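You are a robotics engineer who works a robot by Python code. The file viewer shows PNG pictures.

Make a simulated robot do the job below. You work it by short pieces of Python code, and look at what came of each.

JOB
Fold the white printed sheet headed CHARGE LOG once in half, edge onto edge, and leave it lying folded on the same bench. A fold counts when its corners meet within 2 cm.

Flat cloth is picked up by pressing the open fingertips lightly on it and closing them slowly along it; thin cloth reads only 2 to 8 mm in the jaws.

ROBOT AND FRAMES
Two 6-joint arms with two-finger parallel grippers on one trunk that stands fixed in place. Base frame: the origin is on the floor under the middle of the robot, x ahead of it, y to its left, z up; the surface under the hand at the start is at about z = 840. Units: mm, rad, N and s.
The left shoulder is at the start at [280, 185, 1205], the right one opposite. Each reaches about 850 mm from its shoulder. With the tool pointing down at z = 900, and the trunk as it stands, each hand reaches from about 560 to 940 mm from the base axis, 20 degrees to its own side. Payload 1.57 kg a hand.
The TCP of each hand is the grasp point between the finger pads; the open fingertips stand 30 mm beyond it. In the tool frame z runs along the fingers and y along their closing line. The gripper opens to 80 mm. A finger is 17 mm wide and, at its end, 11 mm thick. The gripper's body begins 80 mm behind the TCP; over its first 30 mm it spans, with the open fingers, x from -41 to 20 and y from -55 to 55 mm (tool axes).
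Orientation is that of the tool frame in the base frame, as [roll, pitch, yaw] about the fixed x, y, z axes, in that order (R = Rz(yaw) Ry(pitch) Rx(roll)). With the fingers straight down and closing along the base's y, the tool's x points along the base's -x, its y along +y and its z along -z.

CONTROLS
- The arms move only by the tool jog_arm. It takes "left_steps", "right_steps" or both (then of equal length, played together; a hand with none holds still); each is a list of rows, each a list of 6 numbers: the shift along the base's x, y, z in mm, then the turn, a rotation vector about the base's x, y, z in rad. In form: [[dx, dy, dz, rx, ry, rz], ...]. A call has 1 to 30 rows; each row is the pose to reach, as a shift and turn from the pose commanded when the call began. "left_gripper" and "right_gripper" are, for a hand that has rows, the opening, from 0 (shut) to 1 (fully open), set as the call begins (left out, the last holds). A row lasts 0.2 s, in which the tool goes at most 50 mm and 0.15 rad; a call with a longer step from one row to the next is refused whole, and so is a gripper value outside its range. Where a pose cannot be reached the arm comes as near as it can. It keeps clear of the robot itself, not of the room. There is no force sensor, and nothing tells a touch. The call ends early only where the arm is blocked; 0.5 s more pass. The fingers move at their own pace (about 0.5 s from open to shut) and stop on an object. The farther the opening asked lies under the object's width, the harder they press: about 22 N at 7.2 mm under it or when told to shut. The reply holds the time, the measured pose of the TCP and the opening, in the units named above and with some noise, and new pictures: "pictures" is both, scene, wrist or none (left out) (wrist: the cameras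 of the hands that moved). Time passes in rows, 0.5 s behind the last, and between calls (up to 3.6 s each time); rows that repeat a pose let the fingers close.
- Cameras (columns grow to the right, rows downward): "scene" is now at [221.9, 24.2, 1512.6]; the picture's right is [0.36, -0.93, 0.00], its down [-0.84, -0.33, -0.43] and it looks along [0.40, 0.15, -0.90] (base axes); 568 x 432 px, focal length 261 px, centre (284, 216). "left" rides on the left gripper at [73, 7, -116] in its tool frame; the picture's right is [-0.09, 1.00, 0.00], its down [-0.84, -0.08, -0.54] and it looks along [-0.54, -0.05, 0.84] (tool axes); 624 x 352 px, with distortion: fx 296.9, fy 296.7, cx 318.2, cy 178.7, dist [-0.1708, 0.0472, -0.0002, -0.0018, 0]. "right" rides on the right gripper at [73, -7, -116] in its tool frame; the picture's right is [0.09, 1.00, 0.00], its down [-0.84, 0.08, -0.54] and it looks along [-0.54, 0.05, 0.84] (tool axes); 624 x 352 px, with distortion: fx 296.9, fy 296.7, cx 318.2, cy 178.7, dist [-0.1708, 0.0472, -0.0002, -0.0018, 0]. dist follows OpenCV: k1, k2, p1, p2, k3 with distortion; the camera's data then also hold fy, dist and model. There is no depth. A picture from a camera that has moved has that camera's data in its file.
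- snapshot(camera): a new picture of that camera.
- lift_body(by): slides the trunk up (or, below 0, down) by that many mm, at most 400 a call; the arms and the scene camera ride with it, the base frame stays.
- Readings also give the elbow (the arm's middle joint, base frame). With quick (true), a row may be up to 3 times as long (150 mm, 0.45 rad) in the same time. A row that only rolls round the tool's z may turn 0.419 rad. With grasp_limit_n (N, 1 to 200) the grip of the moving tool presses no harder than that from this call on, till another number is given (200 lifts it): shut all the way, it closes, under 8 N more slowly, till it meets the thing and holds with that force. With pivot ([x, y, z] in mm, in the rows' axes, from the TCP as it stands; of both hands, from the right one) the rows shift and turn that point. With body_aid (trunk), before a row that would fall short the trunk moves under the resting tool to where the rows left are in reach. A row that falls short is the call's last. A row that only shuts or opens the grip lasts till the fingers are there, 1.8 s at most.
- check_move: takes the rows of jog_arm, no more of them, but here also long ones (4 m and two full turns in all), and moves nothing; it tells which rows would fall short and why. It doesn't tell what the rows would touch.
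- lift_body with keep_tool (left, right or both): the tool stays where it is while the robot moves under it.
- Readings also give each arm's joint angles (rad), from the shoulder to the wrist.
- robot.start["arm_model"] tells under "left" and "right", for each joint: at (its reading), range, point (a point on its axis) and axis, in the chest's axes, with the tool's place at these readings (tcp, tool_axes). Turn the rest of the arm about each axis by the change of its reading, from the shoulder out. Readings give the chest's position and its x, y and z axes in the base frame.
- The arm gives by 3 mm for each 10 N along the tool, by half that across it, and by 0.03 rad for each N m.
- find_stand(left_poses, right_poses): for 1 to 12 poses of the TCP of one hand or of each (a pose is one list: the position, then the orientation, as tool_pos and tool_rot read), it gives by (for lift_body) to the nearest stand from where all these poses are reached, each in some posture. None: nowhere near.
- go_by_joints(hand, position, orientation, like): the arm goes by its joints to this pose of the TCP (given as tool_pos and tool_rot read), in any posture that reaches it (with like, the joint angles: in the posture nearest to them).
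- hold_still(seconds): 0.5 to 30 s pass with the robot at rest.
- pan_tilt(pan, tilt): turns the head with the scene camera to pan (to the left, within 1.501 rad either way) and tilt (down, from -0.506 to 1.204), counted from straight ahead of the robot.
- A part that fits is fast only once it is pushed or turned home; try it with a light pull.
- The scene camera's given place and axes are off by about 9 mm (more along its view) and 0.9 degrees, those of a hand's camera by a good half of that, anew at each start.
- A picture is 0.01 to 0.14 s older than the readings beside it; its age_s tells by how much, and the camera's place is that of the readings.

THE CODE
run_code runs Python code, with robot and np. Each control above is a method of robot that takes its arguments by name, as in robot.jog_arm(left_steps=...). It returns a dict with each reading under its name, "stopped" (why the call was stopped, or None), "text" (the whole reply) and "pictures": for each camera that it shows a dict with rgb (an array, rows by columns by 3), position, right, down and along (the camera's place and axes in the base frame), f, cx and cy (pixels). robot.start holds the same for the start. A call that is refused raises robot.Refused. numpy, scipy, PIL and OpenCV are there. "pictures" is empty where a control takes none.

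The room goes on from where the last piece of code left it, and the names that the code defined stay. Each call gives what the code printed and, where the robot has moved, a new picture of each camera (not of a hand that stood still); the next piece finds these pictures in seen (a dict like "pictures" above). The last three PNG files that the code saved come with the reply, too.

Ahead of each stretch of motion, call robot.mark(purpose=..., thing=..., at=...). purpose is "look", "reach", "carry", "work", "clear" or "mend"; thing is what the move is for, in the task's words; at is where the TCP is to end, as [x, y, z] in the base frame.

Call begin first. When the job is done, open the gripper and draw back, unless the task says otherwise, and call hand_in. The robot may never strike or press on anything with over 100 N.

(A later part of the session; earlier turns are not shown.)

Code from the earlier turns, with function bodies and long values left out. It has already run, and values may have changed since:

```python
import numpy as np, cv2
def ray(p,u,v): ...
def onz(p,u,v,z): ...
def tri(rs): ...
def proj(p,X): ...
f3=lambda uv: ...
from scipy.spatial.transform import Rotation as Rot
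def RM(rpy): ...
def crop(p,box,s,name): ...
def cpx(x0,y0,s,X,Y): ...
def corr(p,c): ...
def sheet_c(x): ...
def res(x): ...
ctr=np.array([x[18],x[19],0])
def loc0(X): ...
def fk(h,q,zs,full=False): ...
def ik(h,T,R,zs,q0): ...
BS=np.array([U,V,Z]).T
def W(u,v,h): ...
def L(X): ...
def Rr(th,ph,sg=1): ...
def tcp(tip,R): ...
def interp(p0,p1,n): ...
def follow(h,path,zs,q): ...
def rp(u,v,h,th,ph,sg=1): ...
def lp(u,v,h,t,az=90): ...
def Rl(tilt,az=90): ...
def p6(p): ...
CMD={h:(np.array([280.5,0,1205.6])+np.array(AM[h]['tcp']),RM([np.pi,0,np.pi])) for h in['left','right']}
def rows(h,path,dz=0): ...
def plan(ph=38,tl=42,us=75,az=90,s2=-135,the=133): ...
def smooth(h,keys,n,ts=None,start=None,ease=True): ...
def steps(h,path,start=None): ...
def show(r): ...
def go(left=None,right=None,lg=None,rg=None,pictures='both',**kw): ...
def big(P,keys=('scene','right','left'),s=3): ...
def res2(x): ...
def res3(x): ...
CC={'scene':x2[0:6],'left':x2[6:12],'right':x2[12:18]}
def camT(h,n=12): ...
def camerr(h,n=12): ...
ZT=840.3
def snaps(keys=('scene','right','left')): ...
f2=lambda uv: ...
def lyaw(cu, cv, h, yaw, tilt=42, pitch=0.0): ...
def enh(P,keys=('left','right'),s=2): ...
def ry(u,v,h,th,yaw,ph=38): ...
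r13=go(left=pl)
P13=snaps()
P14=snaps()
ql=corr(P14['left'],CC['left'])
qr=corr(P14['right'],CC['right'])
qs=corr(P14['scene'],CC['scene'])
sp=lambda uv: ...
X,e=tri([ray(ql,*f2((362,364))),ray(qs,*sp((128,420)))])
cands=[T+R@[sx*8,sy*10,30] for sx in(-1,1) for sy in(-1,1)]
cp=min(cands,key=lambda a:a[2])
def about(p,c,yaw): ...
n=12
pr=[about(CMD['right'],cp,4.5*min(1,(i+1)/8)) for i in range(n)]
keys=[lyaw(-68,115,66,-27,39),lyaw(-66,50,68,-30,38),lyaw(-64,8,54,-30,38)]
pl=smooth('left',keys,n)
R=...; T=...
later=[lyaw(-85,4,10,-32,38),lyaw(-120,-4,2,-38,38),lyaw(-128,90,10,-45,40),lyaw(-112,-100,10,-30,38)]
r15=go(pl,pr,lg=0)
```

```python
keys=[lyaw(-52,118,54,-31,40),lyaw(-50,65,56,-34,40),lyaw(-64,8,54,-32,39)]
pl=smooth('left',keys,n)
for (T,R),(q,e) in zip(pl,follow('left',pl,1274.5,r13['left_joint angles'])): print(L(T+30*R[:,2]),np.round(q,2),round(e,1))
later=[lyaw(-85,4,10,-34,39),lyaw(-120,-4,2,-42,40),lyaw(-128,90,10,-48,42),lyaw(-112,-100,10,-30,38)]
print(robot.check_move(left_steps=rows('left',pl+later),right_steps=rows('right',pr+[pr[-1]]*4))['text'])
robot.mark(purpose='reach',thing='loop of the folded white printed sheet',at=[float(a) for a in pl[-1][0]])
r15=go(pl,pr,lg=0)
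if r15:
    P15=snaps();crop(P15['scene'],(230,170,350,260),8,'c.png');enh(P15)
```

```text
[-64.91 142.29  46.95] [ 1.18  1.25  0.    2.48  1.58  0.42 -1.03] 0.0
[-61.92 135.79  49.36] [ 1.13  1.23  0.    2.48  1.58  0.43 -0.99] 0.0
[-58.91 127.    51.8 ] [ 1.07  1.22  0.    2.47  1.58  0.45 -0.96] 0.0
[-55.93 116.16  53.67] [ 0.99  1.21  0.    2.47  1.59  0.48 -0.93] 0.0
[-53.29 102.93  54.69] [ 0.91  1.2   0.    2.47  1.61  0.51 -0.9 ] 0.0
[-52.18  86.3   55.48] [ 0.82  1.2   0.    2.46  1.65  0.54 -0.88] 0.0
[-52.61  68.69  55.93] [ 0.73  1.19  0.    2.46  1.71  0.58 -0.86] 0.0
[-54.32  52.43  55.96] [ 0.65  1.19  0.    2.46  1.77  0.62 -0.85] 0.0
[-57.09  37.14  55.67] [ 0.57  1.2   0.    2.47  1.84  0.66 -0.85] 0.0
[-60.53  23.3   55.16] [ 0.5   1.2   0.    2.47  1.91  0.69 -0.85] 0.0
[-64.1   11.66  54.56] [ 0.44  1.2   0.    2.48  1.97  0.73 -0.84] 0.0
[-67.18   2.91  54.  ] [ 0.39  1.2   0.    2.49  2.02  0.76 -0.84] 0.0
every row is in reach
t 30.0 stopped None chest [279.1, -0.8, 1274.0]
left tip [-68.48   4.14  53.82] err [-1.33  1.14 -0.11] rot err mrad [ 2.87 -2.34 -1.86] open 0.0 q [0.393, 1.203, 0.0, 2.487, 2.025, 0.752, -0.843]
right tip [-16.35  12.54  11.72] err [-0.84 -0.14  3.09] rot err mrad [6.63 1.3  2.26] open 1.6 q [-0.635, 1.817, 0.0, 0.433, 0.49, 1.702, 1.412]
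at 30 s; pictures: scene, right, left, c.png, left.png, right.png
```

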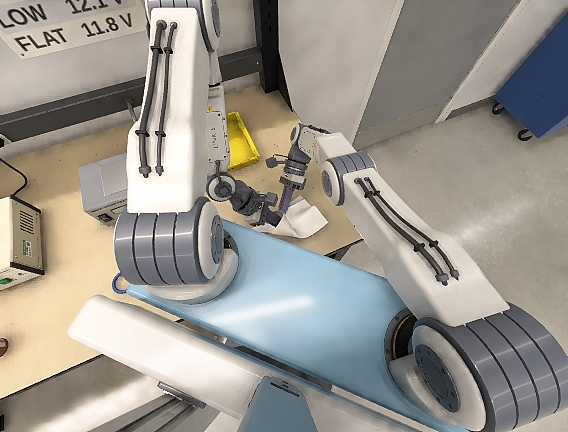

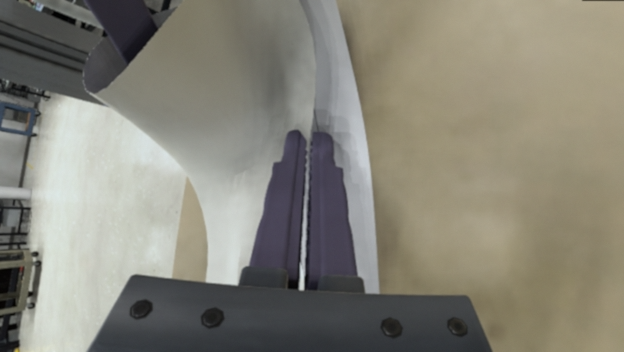

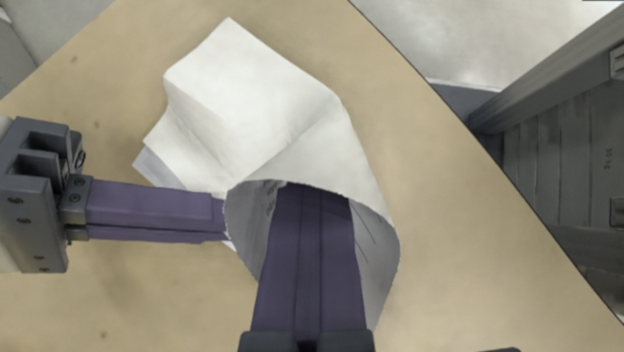

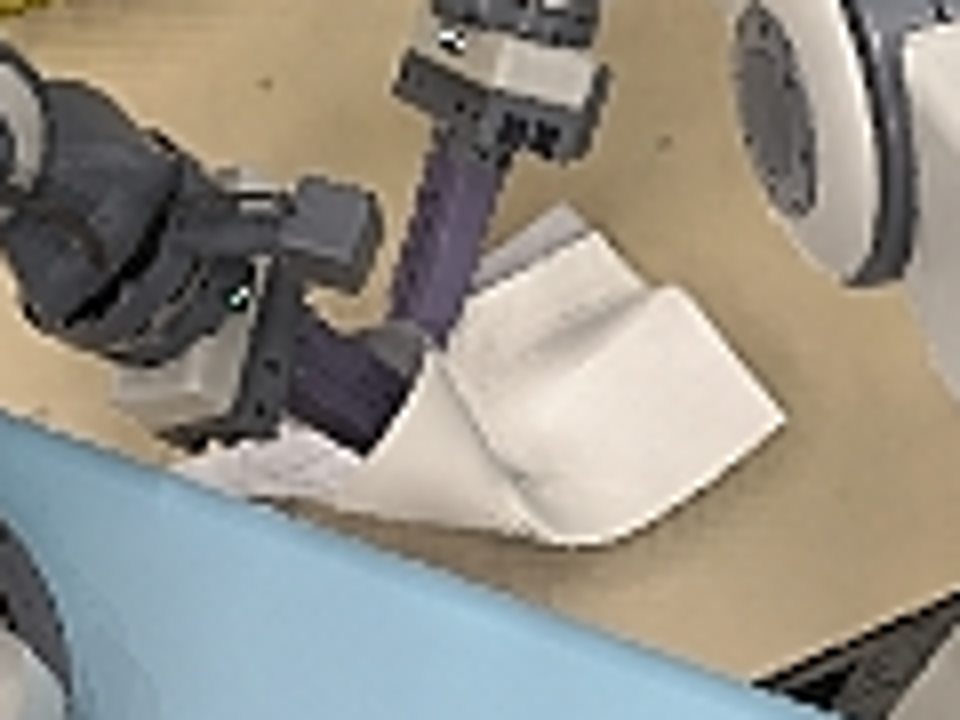

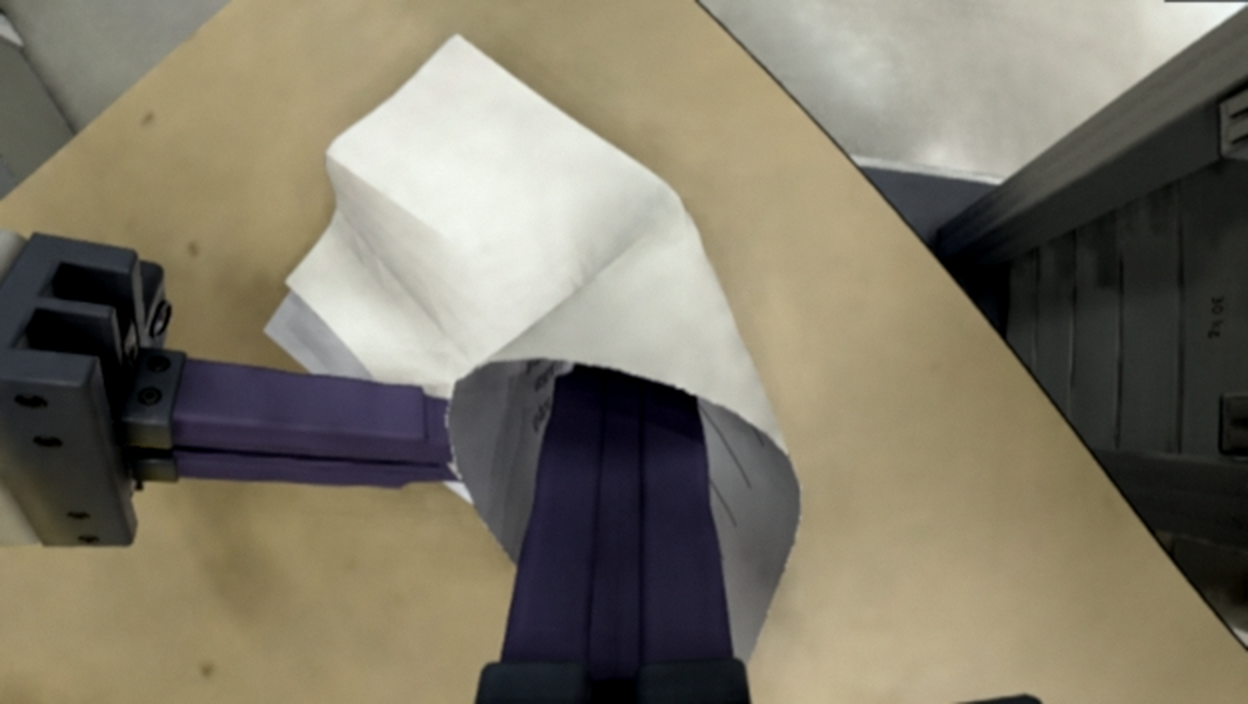

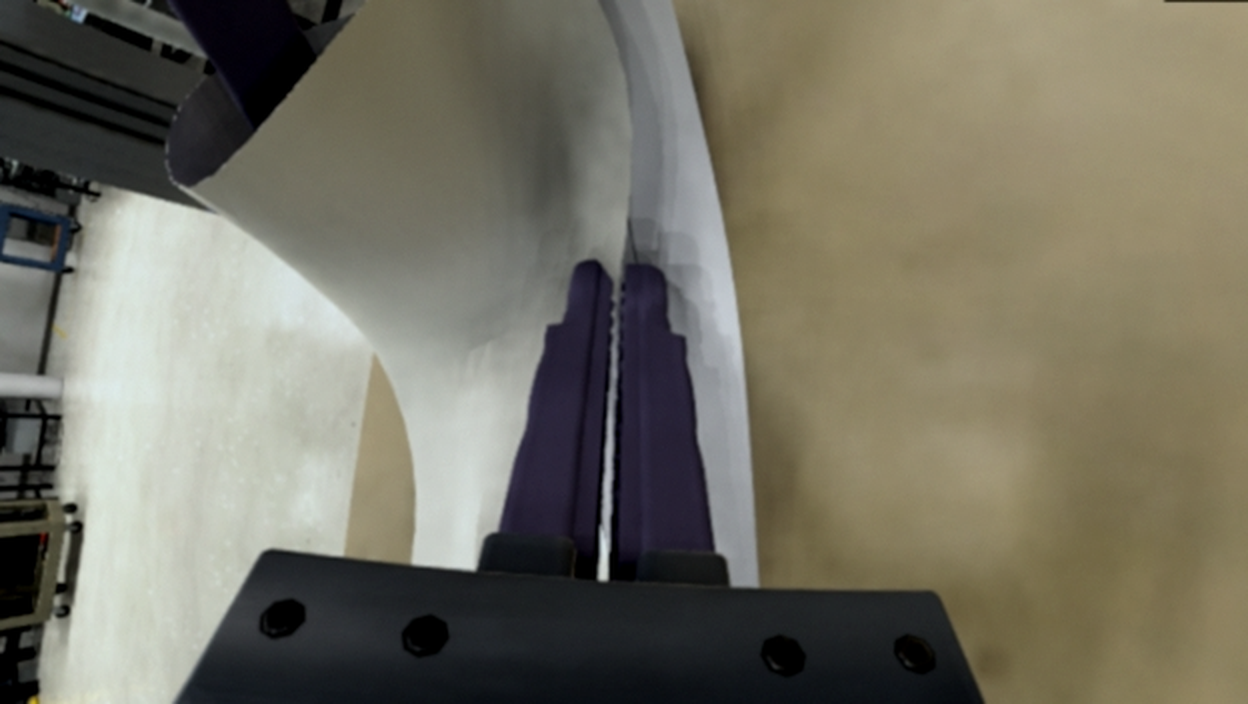

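```python
keys=[lyaw(-54,60,50,-33,40),lyaw(-54,112,42,-31,40),lyaw(-52,152,44,-30,40)]
pl=smooth('left',keys,11)
robot.mark(purpose='mend',thing='left fingers out of the loop of the white printed sheet',at=[float(a) for a in pl[-1][0]])
r16=go(left=pl)
if r16:
    P16=snaps();crop(P16['scene'],(230,170,350,260),8,'c.png');enh(P16)
```

```text
t 32.8 stopped None chest [279.1, -0.8, 1274.0]
left tip [-55.95 147.19  43.42] err [-1.11  0.34 -0.48] rot err mrad [ 2.68 -5.62  1.81] open 0.0 q [1.147, 1.23, 0.0, 2.429, 1.424, 0.407, -0.88]
right tip [-16.35  12.54  11.72] err [-0.84 -0.14  3.09] rot err mrad [6.63 1.3  2.26] open 1.6 q [-0.635, 1.815, 0.0, 0.433, 0.49, 1.702, 1.412]
at 33 s; pictures: scene, left, c.png, left.png, right.png
```

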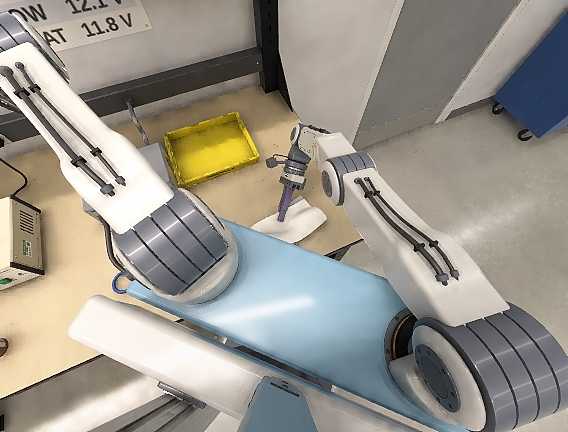

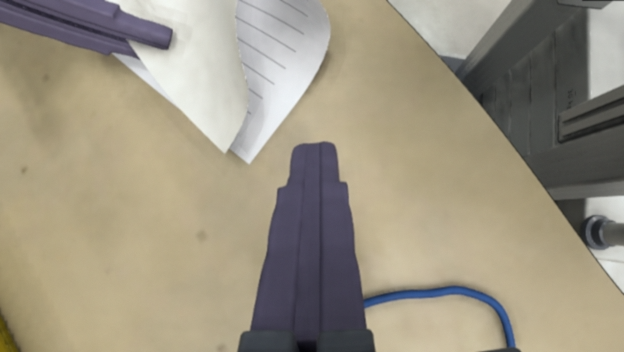

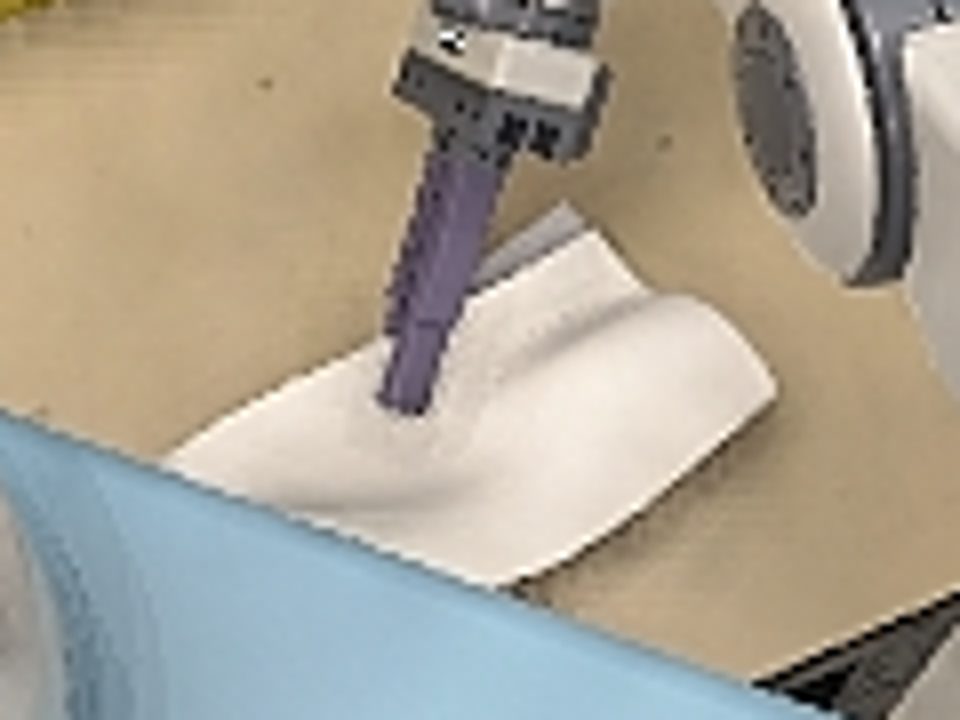

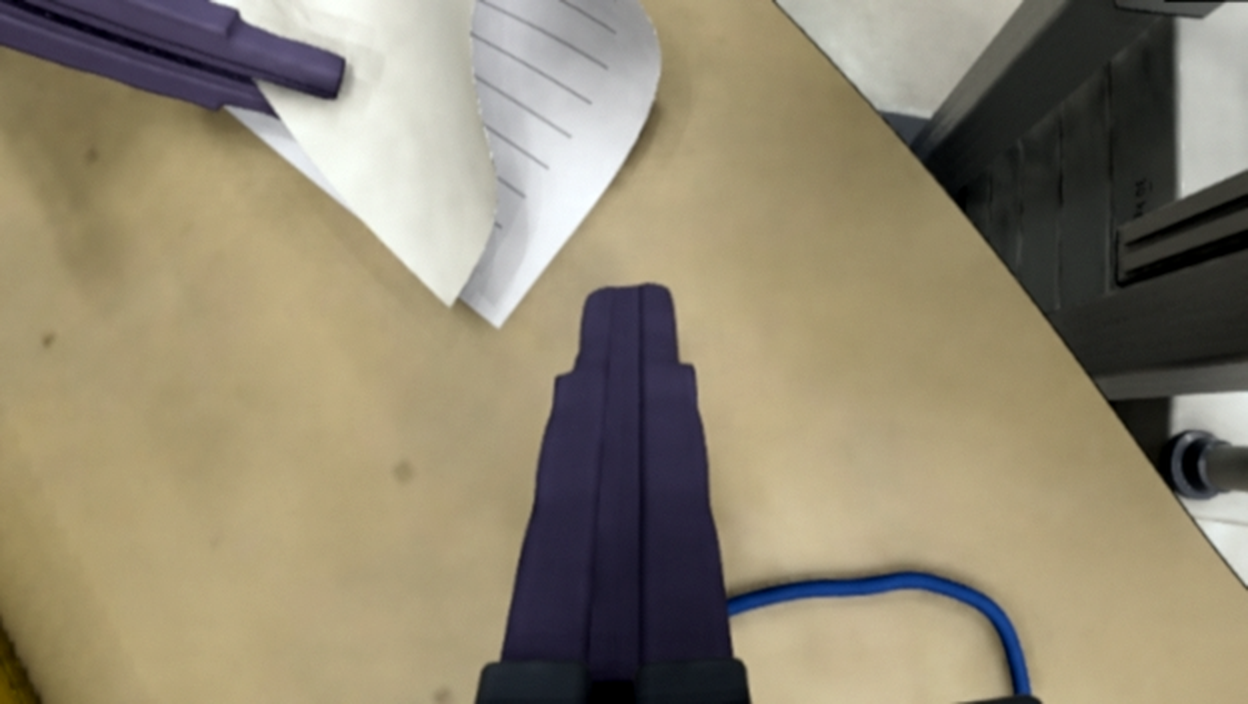

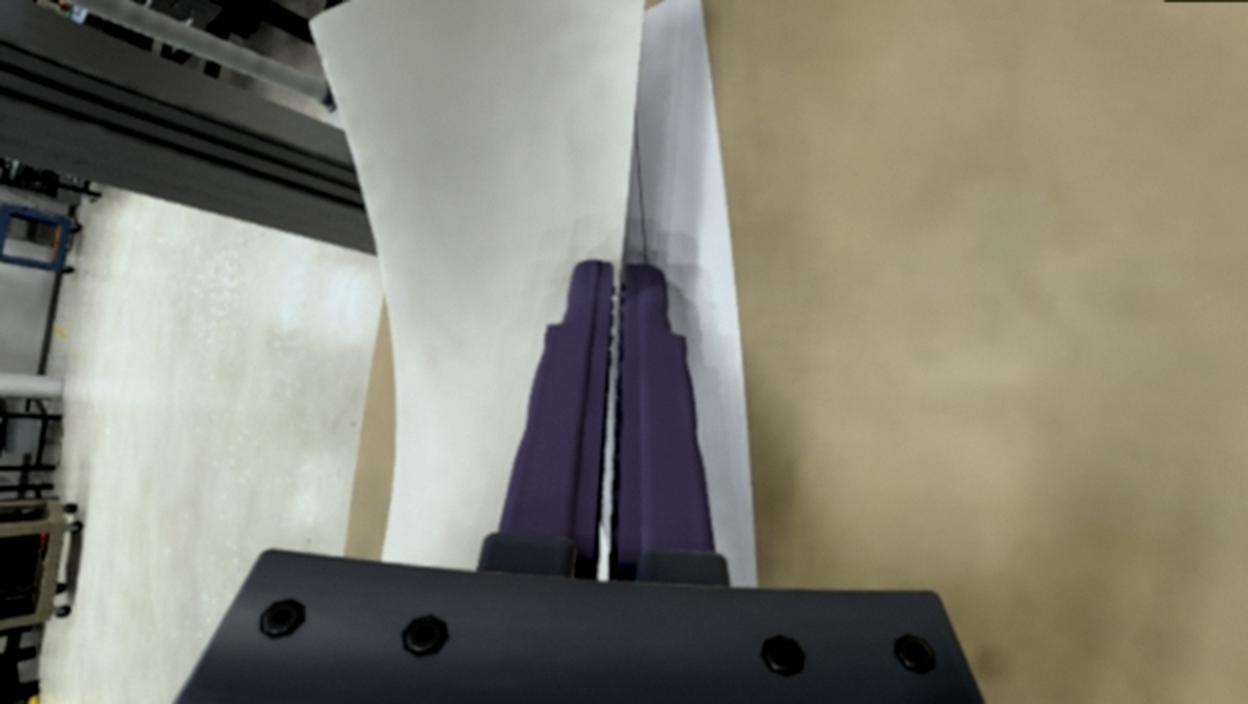

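```python
P17=snaps()
ql=corr(P17['left'],CC['left']);qr=corr(P17['right'],CC['right']);qs=corr(P17['scene'],CC['scene'])
for n,uv in [('D',(451,307)),('A',(499,328)),('left edge',(560,250)),('left edge',(620,170)),('apex',(661,60)),('top left edge',(497,200)),('top left edge',(473,20)),('top edge',(360,220)),('bot edge',(222,108)),('top edge',(256,82))]:
    print(n,[L(onz(ql,*f2(uv),ZT+h)) for h in (0,8,16,25,40,60)])
for n,uv in [('B',(566,201)),('C',(596,230)),('loop',(778,390)),('looptop',(700,300)),('loop',(510,584))]:
    print(n,[L(onz(qs,*sp(uv),ZT+h)) for h in (0,10,20,40,55)])
for uv in [(700,3),(722,170),(742,350),(758,585)]: print('far edge R',uv,[L(onz(qr,*f2(uv),ZT+h)) for h in(0,5,10)])
for uv in [(310,20),(350,3),(380,260),(396,420)]: print('loop R',uv,[L(onz(qr,*f2(uv),ZT+h)) for h in(40,50,60,70,80)])
crop(P17['scene'],(235,185,335,255),12,'c.png');enh(P17,s=2)
```

```text
D [array([ -9.66, 100.19,   0.  ]), array([-11.4 , 103.42,   8.  ]), array([-13.14, 106.65,  16.  ]), array([-15.1 , 110.28,  25.  ]), array([-18.36, 116.34,  40.  ]), array([-22.72, 124.41,  60.  ])]
A [array([-19.76, 116.4 ,   0.  ]), array([-21.08, 118.96,   8.  ]), array([-22.4 , 121.52,  16.  ]), array([-23.89, 124.39,  25.  ]), array([-26.37, 129.19,  40.  ]), array([-29.68, 135.58,  60.  ])]
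left edge [array([-51.82, 106.01,   0.  ]), array([-51.81, 109.  ,   8.  ]), array([-51.8 , 111.99,  16.  ]), array([-51.8 , 115.35,  25.  ]), array([-51.79, 120.95,  40.  ]), array([-51.77, 128.42,  60.  ])]
left edge [array([-84.79,  94.1 ,   0.  ]), array([-83.42,  97.58,   8.  ]), array([-82.05, 101.06,  16.  ]), array([-80.5 , 104.98,  25.  ]), array([-77.93, 111.51,  40.  ]), array([-74.5 , 120.21,  60.  ])]
apex [array([-121.45,   66.76,    0.  ]), array([-118.56,   71.37,    8.  ]), array([-115.67,   75.99,   16.  ]), array([-112.41,   81.18,   25.  ]), array([-106.99,   89.83,   40.  ]), array([-99.76, 101.37,  60.  ])]
top left edge [array([-43.62,  77.16,   0.  ]), array([-43.95,  81.35,   8.  ]), array([-44.29,  85.53,  16.  ]), array([-44.66,  90.24,  25.  ]), array([-45.29,  98.08,  40.  ]), array([-46.12, 108.54,  60.  ])]
top left edge [array([-74.96,   6.58,   0.  ]), array([-74.  ,  13.69,   8.  ]), array([-73.03,  20.8 ,  16.  ]), array([-71.95,  28.8 ,  25.  ]), array([-70.14,  42.13,  40.  ]), array([-67.72,  59.9 ,  60.  ])]
top edge [array([ 2.22, 51.29,  0.  ]), array([-0.02, 56.55,  8.  ]), array([-2.25, 61.8 , 16.  ]), array([-4.76, 67.72, 25.  ]), array([-8.95, 77.57, 40.  ]), array([-14.54,  90.71,  60.  ])]
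bot edge [array([ 29.47, -32.55,   0.  ]), array([ 26.11, -23.82,   8.  ]), array([ 22.74, -15.09,  16.  ]), array([18.96, -5.26, 25.  ]), array([12.65, 11.11, 40.  ]), array([ 4.24, 32.93, 60.  ])]
top edge [array([ 11.45, -32.41,   0.  ]), array([  8.83, -23.68,   8.  ]), array([  6.21, -14.96,  16.  ]), array([ 3.27, -5.14, 25.  ]), array([-1.63, 11.22, 40.  ]), array([-8.18, 33.03, 60.  ])]
B [array([ 46.74, -88.98,   0.  ]), array([ 41.78, -86.08,  10.  ]), array([ 36.82, -83.19,  20.  ]), array([ 26.9 , -77.39,  40.  ]), array([ 19.46, -73.05,  55.  ])]
C [array([ 29.79, -94.9 ,   0.  ]), array([ 25.06, -91.92,  10.  ]), array([ 20.33, -88.95,  20.  ]), array([ 10.86, -82.99,  40.  ]), array([  3.77, -78.53,  55.  ])]
loop [array([ -62.3 , -132.23,    0.  ]), array([ -65.79, -128.76,   10.  ]), array([ -69.29, -125.28,   20.  ]), array([ -76.28, -118.32,   40.  ]), array([ -81.53, -113.11,   55.  ])]
looptop [array([ -14.94, -120.64,    0.  ]), array([ -19.07, -117.32,   10.  ]), array([ -23.2, -114. ,   20. ]), array([ -31.46, -107.35,   40.  ]), array([ -37.66, -102.37,   55.  ])]
loop [array([-96.85,  -3.11,   0.  ]), array([-99.88,  -1.37,  10.  ]), array([-102.92,    0.38,   20.  ]), array([-108.98,    3.87,   40.  ]), array([-113.53,    6.49,   55.  ])]
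far edge R (700, 3) [array([-16.49, 107.04,   0.  ]), array([-12.61, 102.89,   5.  ]), array([-8.74, 98.73, 10.  ])]
far edge R (722, 170) [array([ 2.72, 48.68,  0.  ]), array([ 5.91, 46.61,  5.  ]), array([ 9.1 , 44.53, 10.  ])]
far edge R (742, 350) [array([19.2 , -1.58,  0.  ]), array([21.8 , -1.87,  5.  ]), array([24.41, -2.16, 10.  ])]
far edge R (758, 585) [array([ 36.85, -59.63,   0.  ]), array([ 38.83, -57.86,   5.  ]), array([ 40.81, -56.08,  10.  ])]
loop R (310, 20) [array([-239.08,  134.7 ,   40.  ]), array([-206.12,  120.34,   50.  ]), array([-173.16,  105.98,   60.  ]), array([-140.2 ,   91.62,   70.  ]), array([-107.24,   77.26,   80.  ])]
loop R (350, 3) [array([-189.24,  129.85,   40.  ]), array([-161.23,  115.98,   50.  ]), array([-133.23,  102.1 ,   60.  ]), array([-105.22,   88.22,   70.  ]), array([-77.22,  74.34,  80.  ])]
loop R (380, 260) [array([-101.51,    7.86,   40.  ]), array([-82.23,   6.11,  50.  ]), array([-62.95,   4.36,  60.  ]), array([-43.66,   2.62,  70.  ]), array([-24.38,   0.87,  80.  ])]
loop R (396, 420) [array([-72.14, -41.86,  40.  ]), array([-55.78, -38.67,  50.  ]), array([-39.41, -35.47,  60.  ]), array([-23.05, -32.28,  70.  ]), array([ -6.69, -29.08,  80.  ])]
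at 33 s; pictures: c.png, left.png, right.png
```

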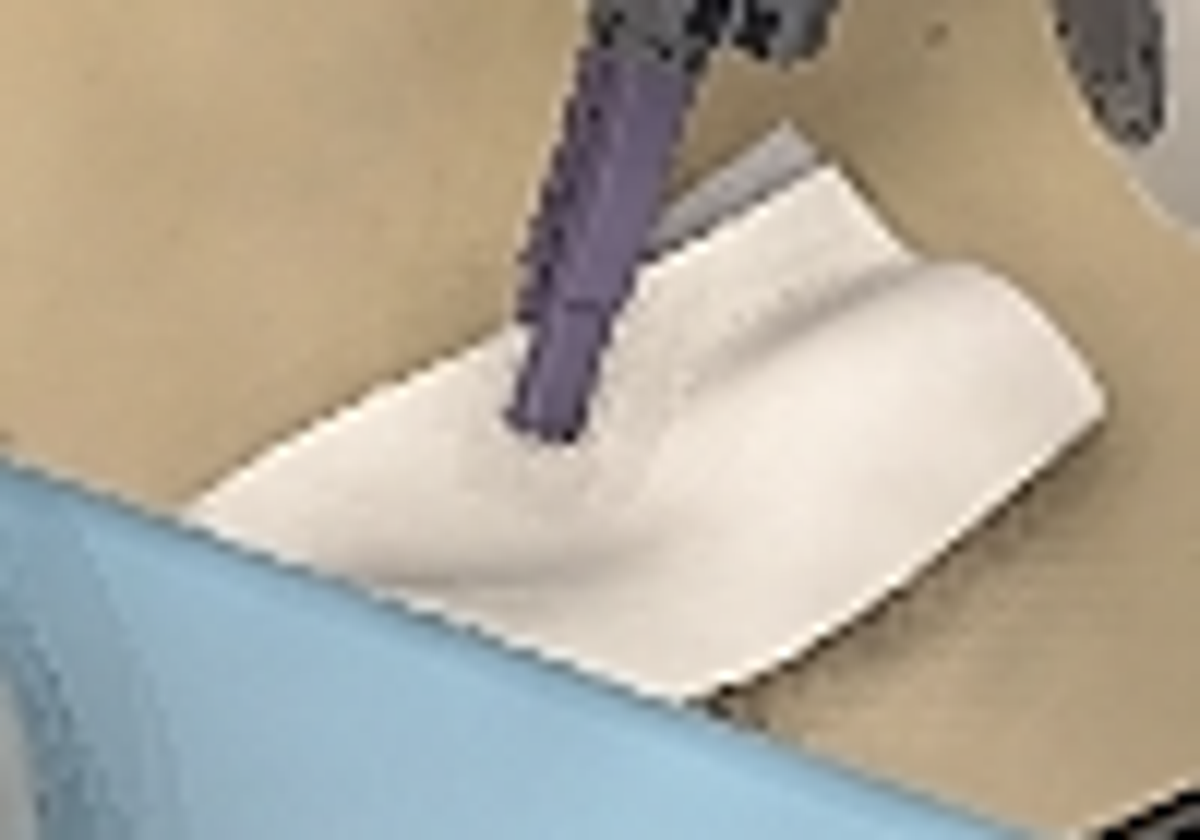

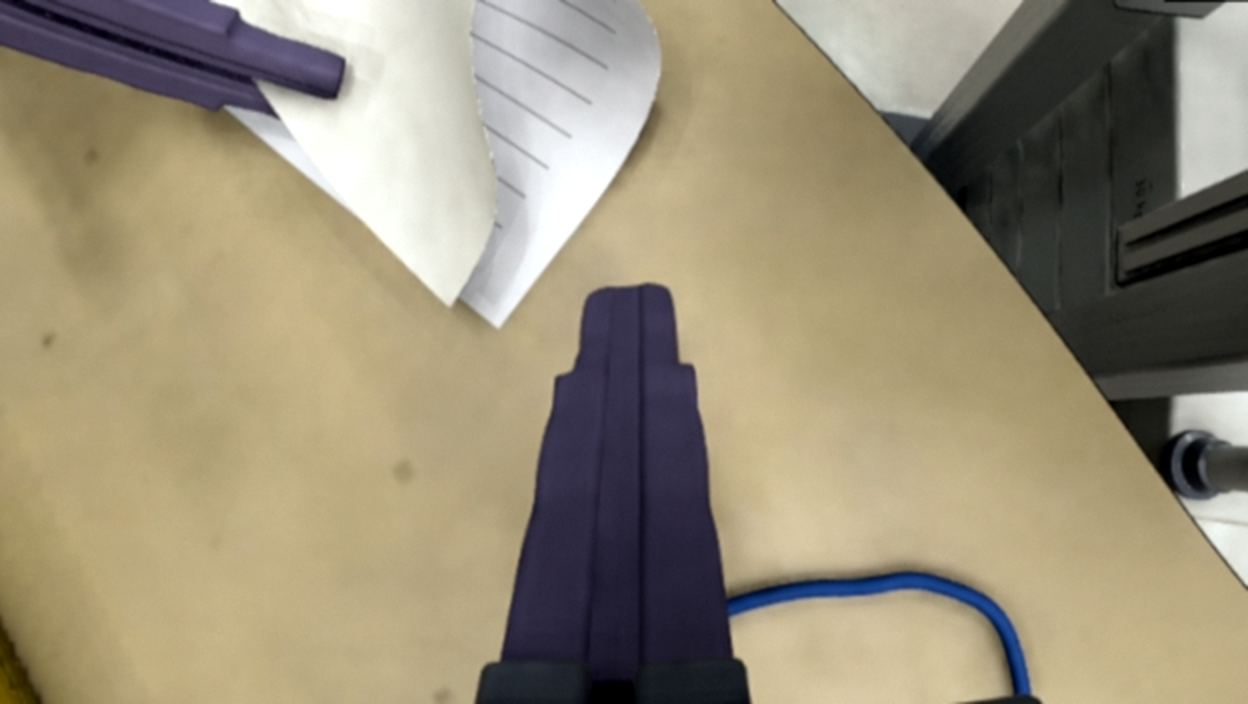

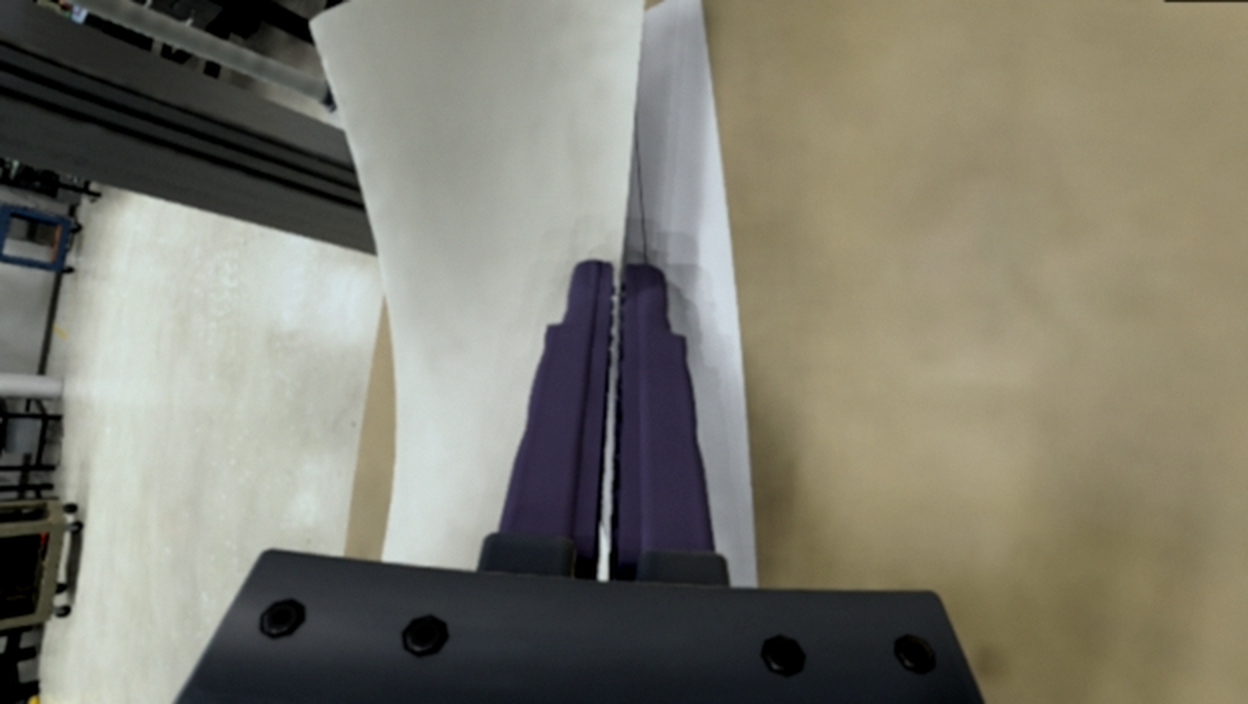

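```python
def curve3(qa,pa,qb,pb):
    # points pa in camera a, polyline pb in camera b (1x px)
    pb=np.array(pb,float);dense=np.concatenate([np.linspace(a,b,40) for a,b in zip(pb,pb[1:])])
    rb=[ray(qb,*p) for p in dense];out=[]
    for p in pa:
        ra=ray(qa,*p);best=min((tri([ra,r]) for r in rb),key=lambda t:t[1][0]);out.append((L(best[0]),best[1][0]))
    return out
for X,e in curve3(ql,[f2(p) for p in[(278,116),(305,155),(335,192),(360,220),(410,268),(451,307)]],qr,[f2(p) for p in[(621,300),(623,250),(629,170),(637,90),(643,5),(647,-60)]]): print('now',X,e)
q14l=corr(P14['left'],CC['left']);q14r=corr(P14['right'],CC['right'])
for X,e in curve3(q14l,[f2(p) for p in[(274,112),(298,170),(325,240),(345,305)]],q14r,[f2(p) for p in[(621,300),(622,250),(623,170),(634,100),(660,45),(695,3)]]): print('before',X,e)
print(tri([ray(qs,*sp((596,230))),ray(corr(P15['left'],CC['left']),*f2((287,284)))])[0]@BS-ctr@BS-[0,0,ZT])
print(tri([ray(qs,*sp((566,201))),ray(corr(P15['left'],CC['left']),*f2((264,330)))])[0]@BS-ctr@BS-[0,0,ZT])
```

```text
now [-0.47 21.83 33.32] 0.0
now [-2.44 42.42 34.49] 0.0
now [-4.95 60.24 34.13] 0.0
now [-7.28 73.36 33.72] 0.1
now [-12.36  95.62  32.15] 0.0
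now [-16.76 110.79  28.32] 1.3
before [-0.57 22.28 33.74] 0.0
before [-1.14 49.03 35.51] 0.0
before [ 1.58 73.14 31.04] 0.1
before [ 6.29 90.86 23.11] 1.8
[ 27.14 -93.06   6.4 ]
[ 48.81 -89.68  -2.43]
at 33 s; pictures: none, as the robot has not moved
```

```python
pin=np.array([-10,7.]);c0=np.array([-62,93.])
def rot2(p,a):
    a=np.radians(a);return pin+np.array([[np.cos(a),-np.sin(a)],[np.sin(a),np.cos(a)]])@(p-pin)
pl=smooth('left',[lyaw(-57,122,22,-24,43),lyaw(-61,98,12,-22,43),lyaw(*c0,4,-22,43)],7)
pl+=[lyaw(*c0,4,-22,43)]+[lyaw(*rot2(c0,a),4,-22+a,43) for a in(-2,-5.5,-9,-11.3,-12)]
robot.mark(purpose='mend',thing='lower half of the white printed sheet: turn it square under the top half',at=[float(a) for a in pl[-1][0]])
r18=go(left=pl)
if r18:
    P18=snaps();crop(P18['scene'],(230,170,350,260),8,'c.png');enh(P18)
```

```text
t 35.9 stopped None chest [278.9, -0.8, 1274.0]
left tip [-47.41  96.9    6.81] err [-0.92  0.04  2.66] rot err mrad [-4.77  6.37 -0.78] open 0.0 q [0.899, 1.372, 0.0, 2.271, 1.456, 0.536, -0.763]
right tip [-15.5   12.08  12.57] err [-0.04 -0.61  3.99] rot err mrad [ 3.51  1.42 -1.22] open 1.6 q [-0.635, 1.813, 0.0, 0.436, 0.492, 1.696, 1.414]
at 36 s; pictures: scene, left, c.png, left.png, right.png
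```

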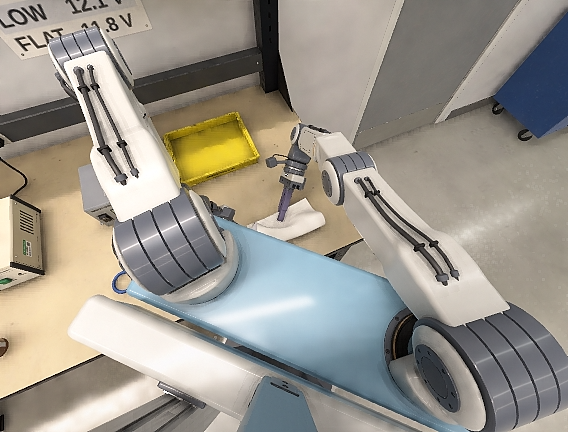

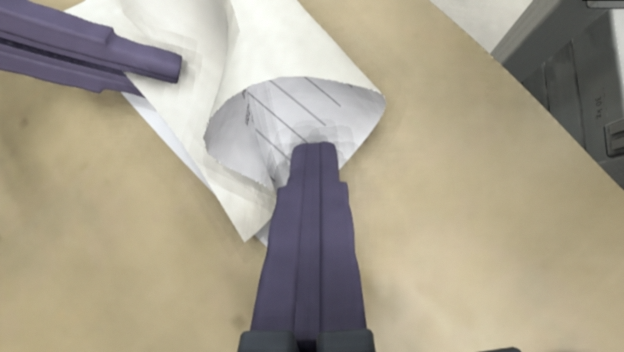

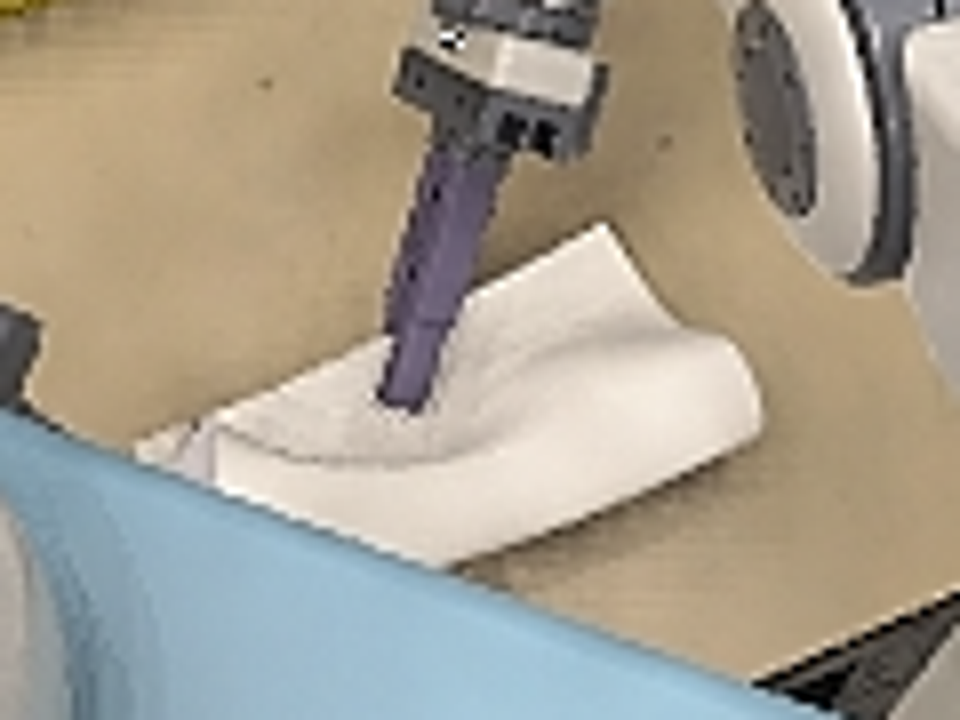

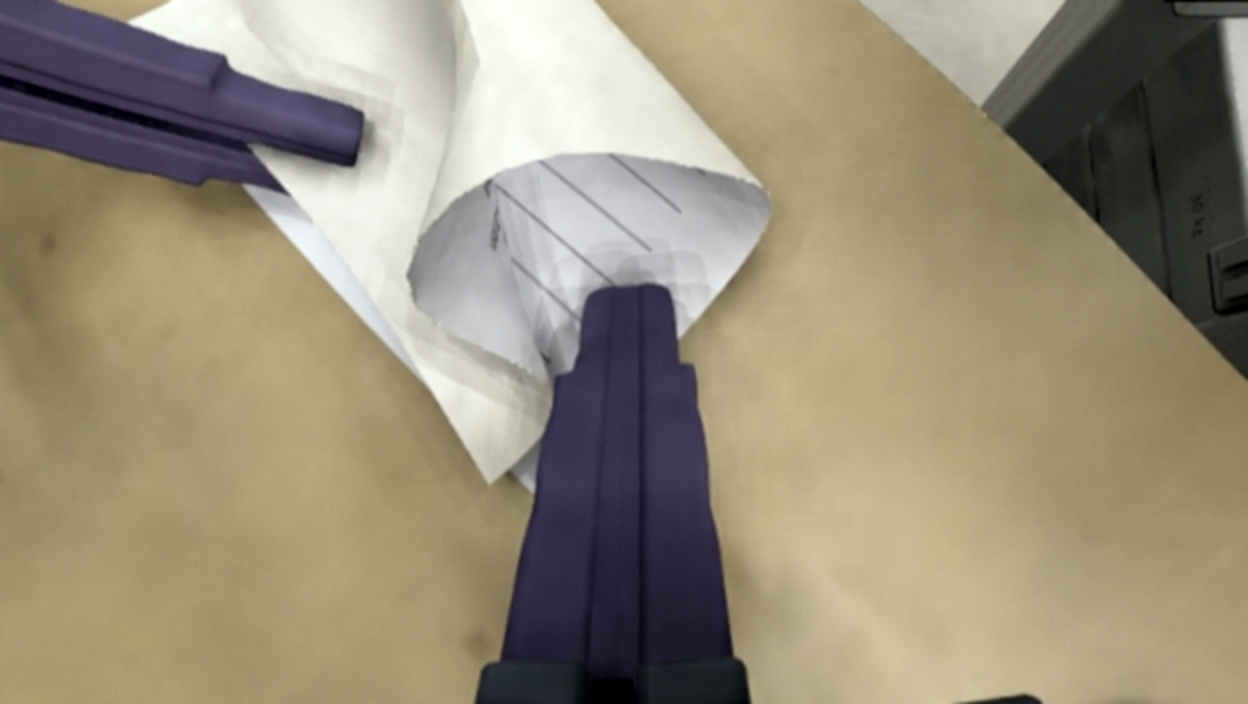

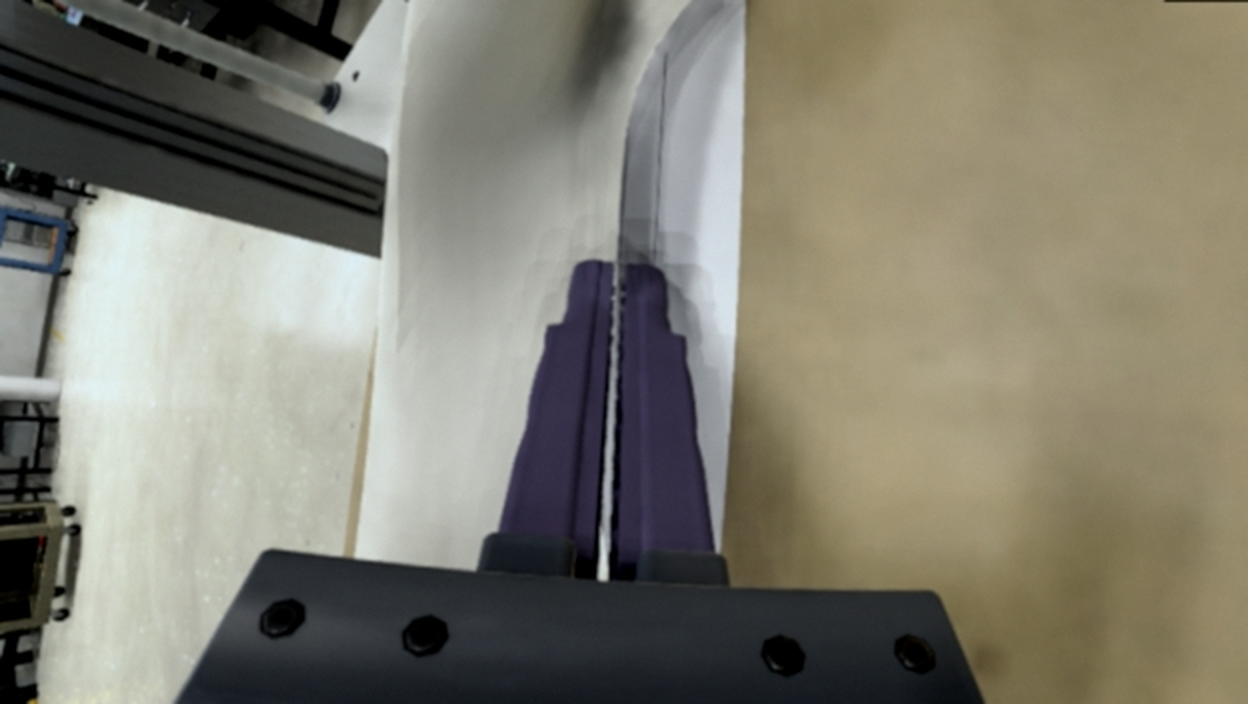

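```python
P19=snaps()
ql=corr(P19['left'],CC['left']);qr=corr(P19['right'],CC['right']);qs=corr(P19['scene'],CC['scene'])
def onplane(q,uv,p0,nrm):
    o,d=ray(q,*uv);return o+d*((p0-o)@nrm)/(d@nrm)
a=np.radians(6.5);vp=BS@np.array([-np.sin(a),np.cos(a),0])
for off in (0,-12):
    print([L(onplane(ql,f2(uv),W(2,114+off,0),vp)).round() for uv in[(490,484),(548,425),(555,385),(480,350),(425,315),(408,275),(425,232),(470,190),(540,160),(620,153),(700,170),(770,195),(755,245),(682,335)]])
for uv in [(243,186),(420,378),(512,472),(534,493),(682,335),(740,268)]: print('bottom L',L(onz(ql,*f2(uv),ZT)))
for uv in [(746,3),(742,200),(733,400),(723,552)]: print('far edge R',uv,L(onz(qr,*f2(uv),ZT)))
for n,a_,b_ in [('D',(490,484),(133,445)),('wall',(408,275),(218,415))]:
    X,e=tri([ray(ql,*f2(a_)),ray(qs,*sp(b_))]);print(n,L(X),e)
for n,uv in [('C',(605,224)),('loop',(762,420)),('looptop',(720,337)),('loop',(450,566))]:
    print(n,[L(onz(qs,*sp(uv),ZT+h)) for h in (0,10,20,40,55)])
for uv in [(408,20),(390,150),(378,330),(360,520)]: print('loop R',uv,[L(onz(qr,*f2(uv),ZT+h)) for h in(40,50,60,70)])
crop(P19['scene'],(235,185,335,255),12,'c.png');crop(P19['left'],(100,0,420,260),5,'b.png')
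```

```text
[array([ -2., 113.,  32.]), array([-20., 112.,  33.]), array([-27., 111.,  53.]), array([-26., 111.,  90.]), array([-26., 111., 105.]), array([-28., 111., 112.]), array([-32., 110., 115.]), array([-36., 110., 115.]), array([-42., 109., 111.]), array([-50., 108., 102.]), array([-62., 107.,  82.]), array([-84., 104.,  41.]), array([-85., 104.,  11.]), array([-59., 107.,  -9.])]
[array([ 14., 103., -27.]), array([-12., 100., -25.]), array([-23.,  99.,   5.]), array([-22.,  99.,  59.]), array([-22.,  99.,  82.]), array([-25.,  99.,  92.]), array([-30.,  98.,  96.]), array([-36.,  98.,  96.]), array([-45.,  97.,  90.]), array([-57.,  95.,  77.]), array([-75.,  93.,  47.]), array([-108.,   89.,  -14.]), array([-109.,   89.,  -58.]), array([-70.,  94., -88.])]
bottom L [ 19.39 -18.72   0.  ]
bottom L [ 5.38 72.66  0.  ]
bottom L [ -0.19 109.05   0.  ]
bottom L [ -1.58 116.97   0.  ]
bottom L [-57.48 108.62   0.  ]
bottom L [-81.35 104.17   0.  ]
far edge R (746, 3) [  0.98 104.47   0.  ]
far edge R (742, 200) [10.8 40.8  0. ]
far edge R (733, 400) [ 18.99 -13.87   0.  ]
far edge R (723, 552) [ 24.81 -53.55   0.  ]
D [  1.72 110.8   17.71] [0.2, 0.2]
wall [-18.42  80.08  60.53] [0.9, 0.9]
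C [array([ 30.97, -99.43,   0.  ]), array([ 26.22, -96.39,  10.  ]), array([ 21.47, -93.35,  20.  ]), array([ 11.97, -87.28,  40.  ]), array([  4.84, -82.72,  55.  ])]
loop [array([ -71.58, -120.75,    0.  ]), array([ -74.96, -117.42,   10.  ]), array([ -78.33, -114.1 ,   20.  ]), array([ -85.08, -107.45,   40.  ]), array([ -90.14, -102.47,   55.  ])]
looptop [array([ -32.87, -121.  ,    0.  ]), array([ -36.77, -117.67,   10.  ]), array([ -40.66, -114.34,   20.  ]), array([ -48.45, -107.69,   40.  ]), array([ -54.29, -102.69,   55.  ])]
loop [array([-81.83,  15.15,   0.  ]), array([-85.07,  16.65,  10.  ]), array([-88.31,  18.16,  20.  ]), array([-94.78,  21.16,  40.  ]), array([-99.64,  23.41,  55.  ])]
loop R (408, 20) [array([-123.72,  104.74,   40.  ]), array([-102.35,   93.47,   50.  ]), array([-80.98,  82.19,  60.  ]), array([-59.61,  70.91,  70.  ])]
loop R (390, 150) [array([-111.66,   49.93,   40.  ]), array([-91.48,  44.09,  50.  ]), array([-71.31,  38.25,  60.  ]), array([-51.14,  32.41,  70.  ])]
loop R (378, 330) [array([-93.21, -14.22,  40.  ]), array([-74.86, -13.7 ,  50.  ]), array([-56.52, -13.17,  60.  ]), array([-38.18, -12.65,  70.  ])]
loop R (360, 520) [array([-84.54, -76.84,  40.  ]), array([-67.05, -70.1 ,  50.  ]), array([-49.57, -63.36,  60.  ]), array([-32.09, -56.63,  70.  ])]
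at 36 s; pictures: c.png, b.png
```

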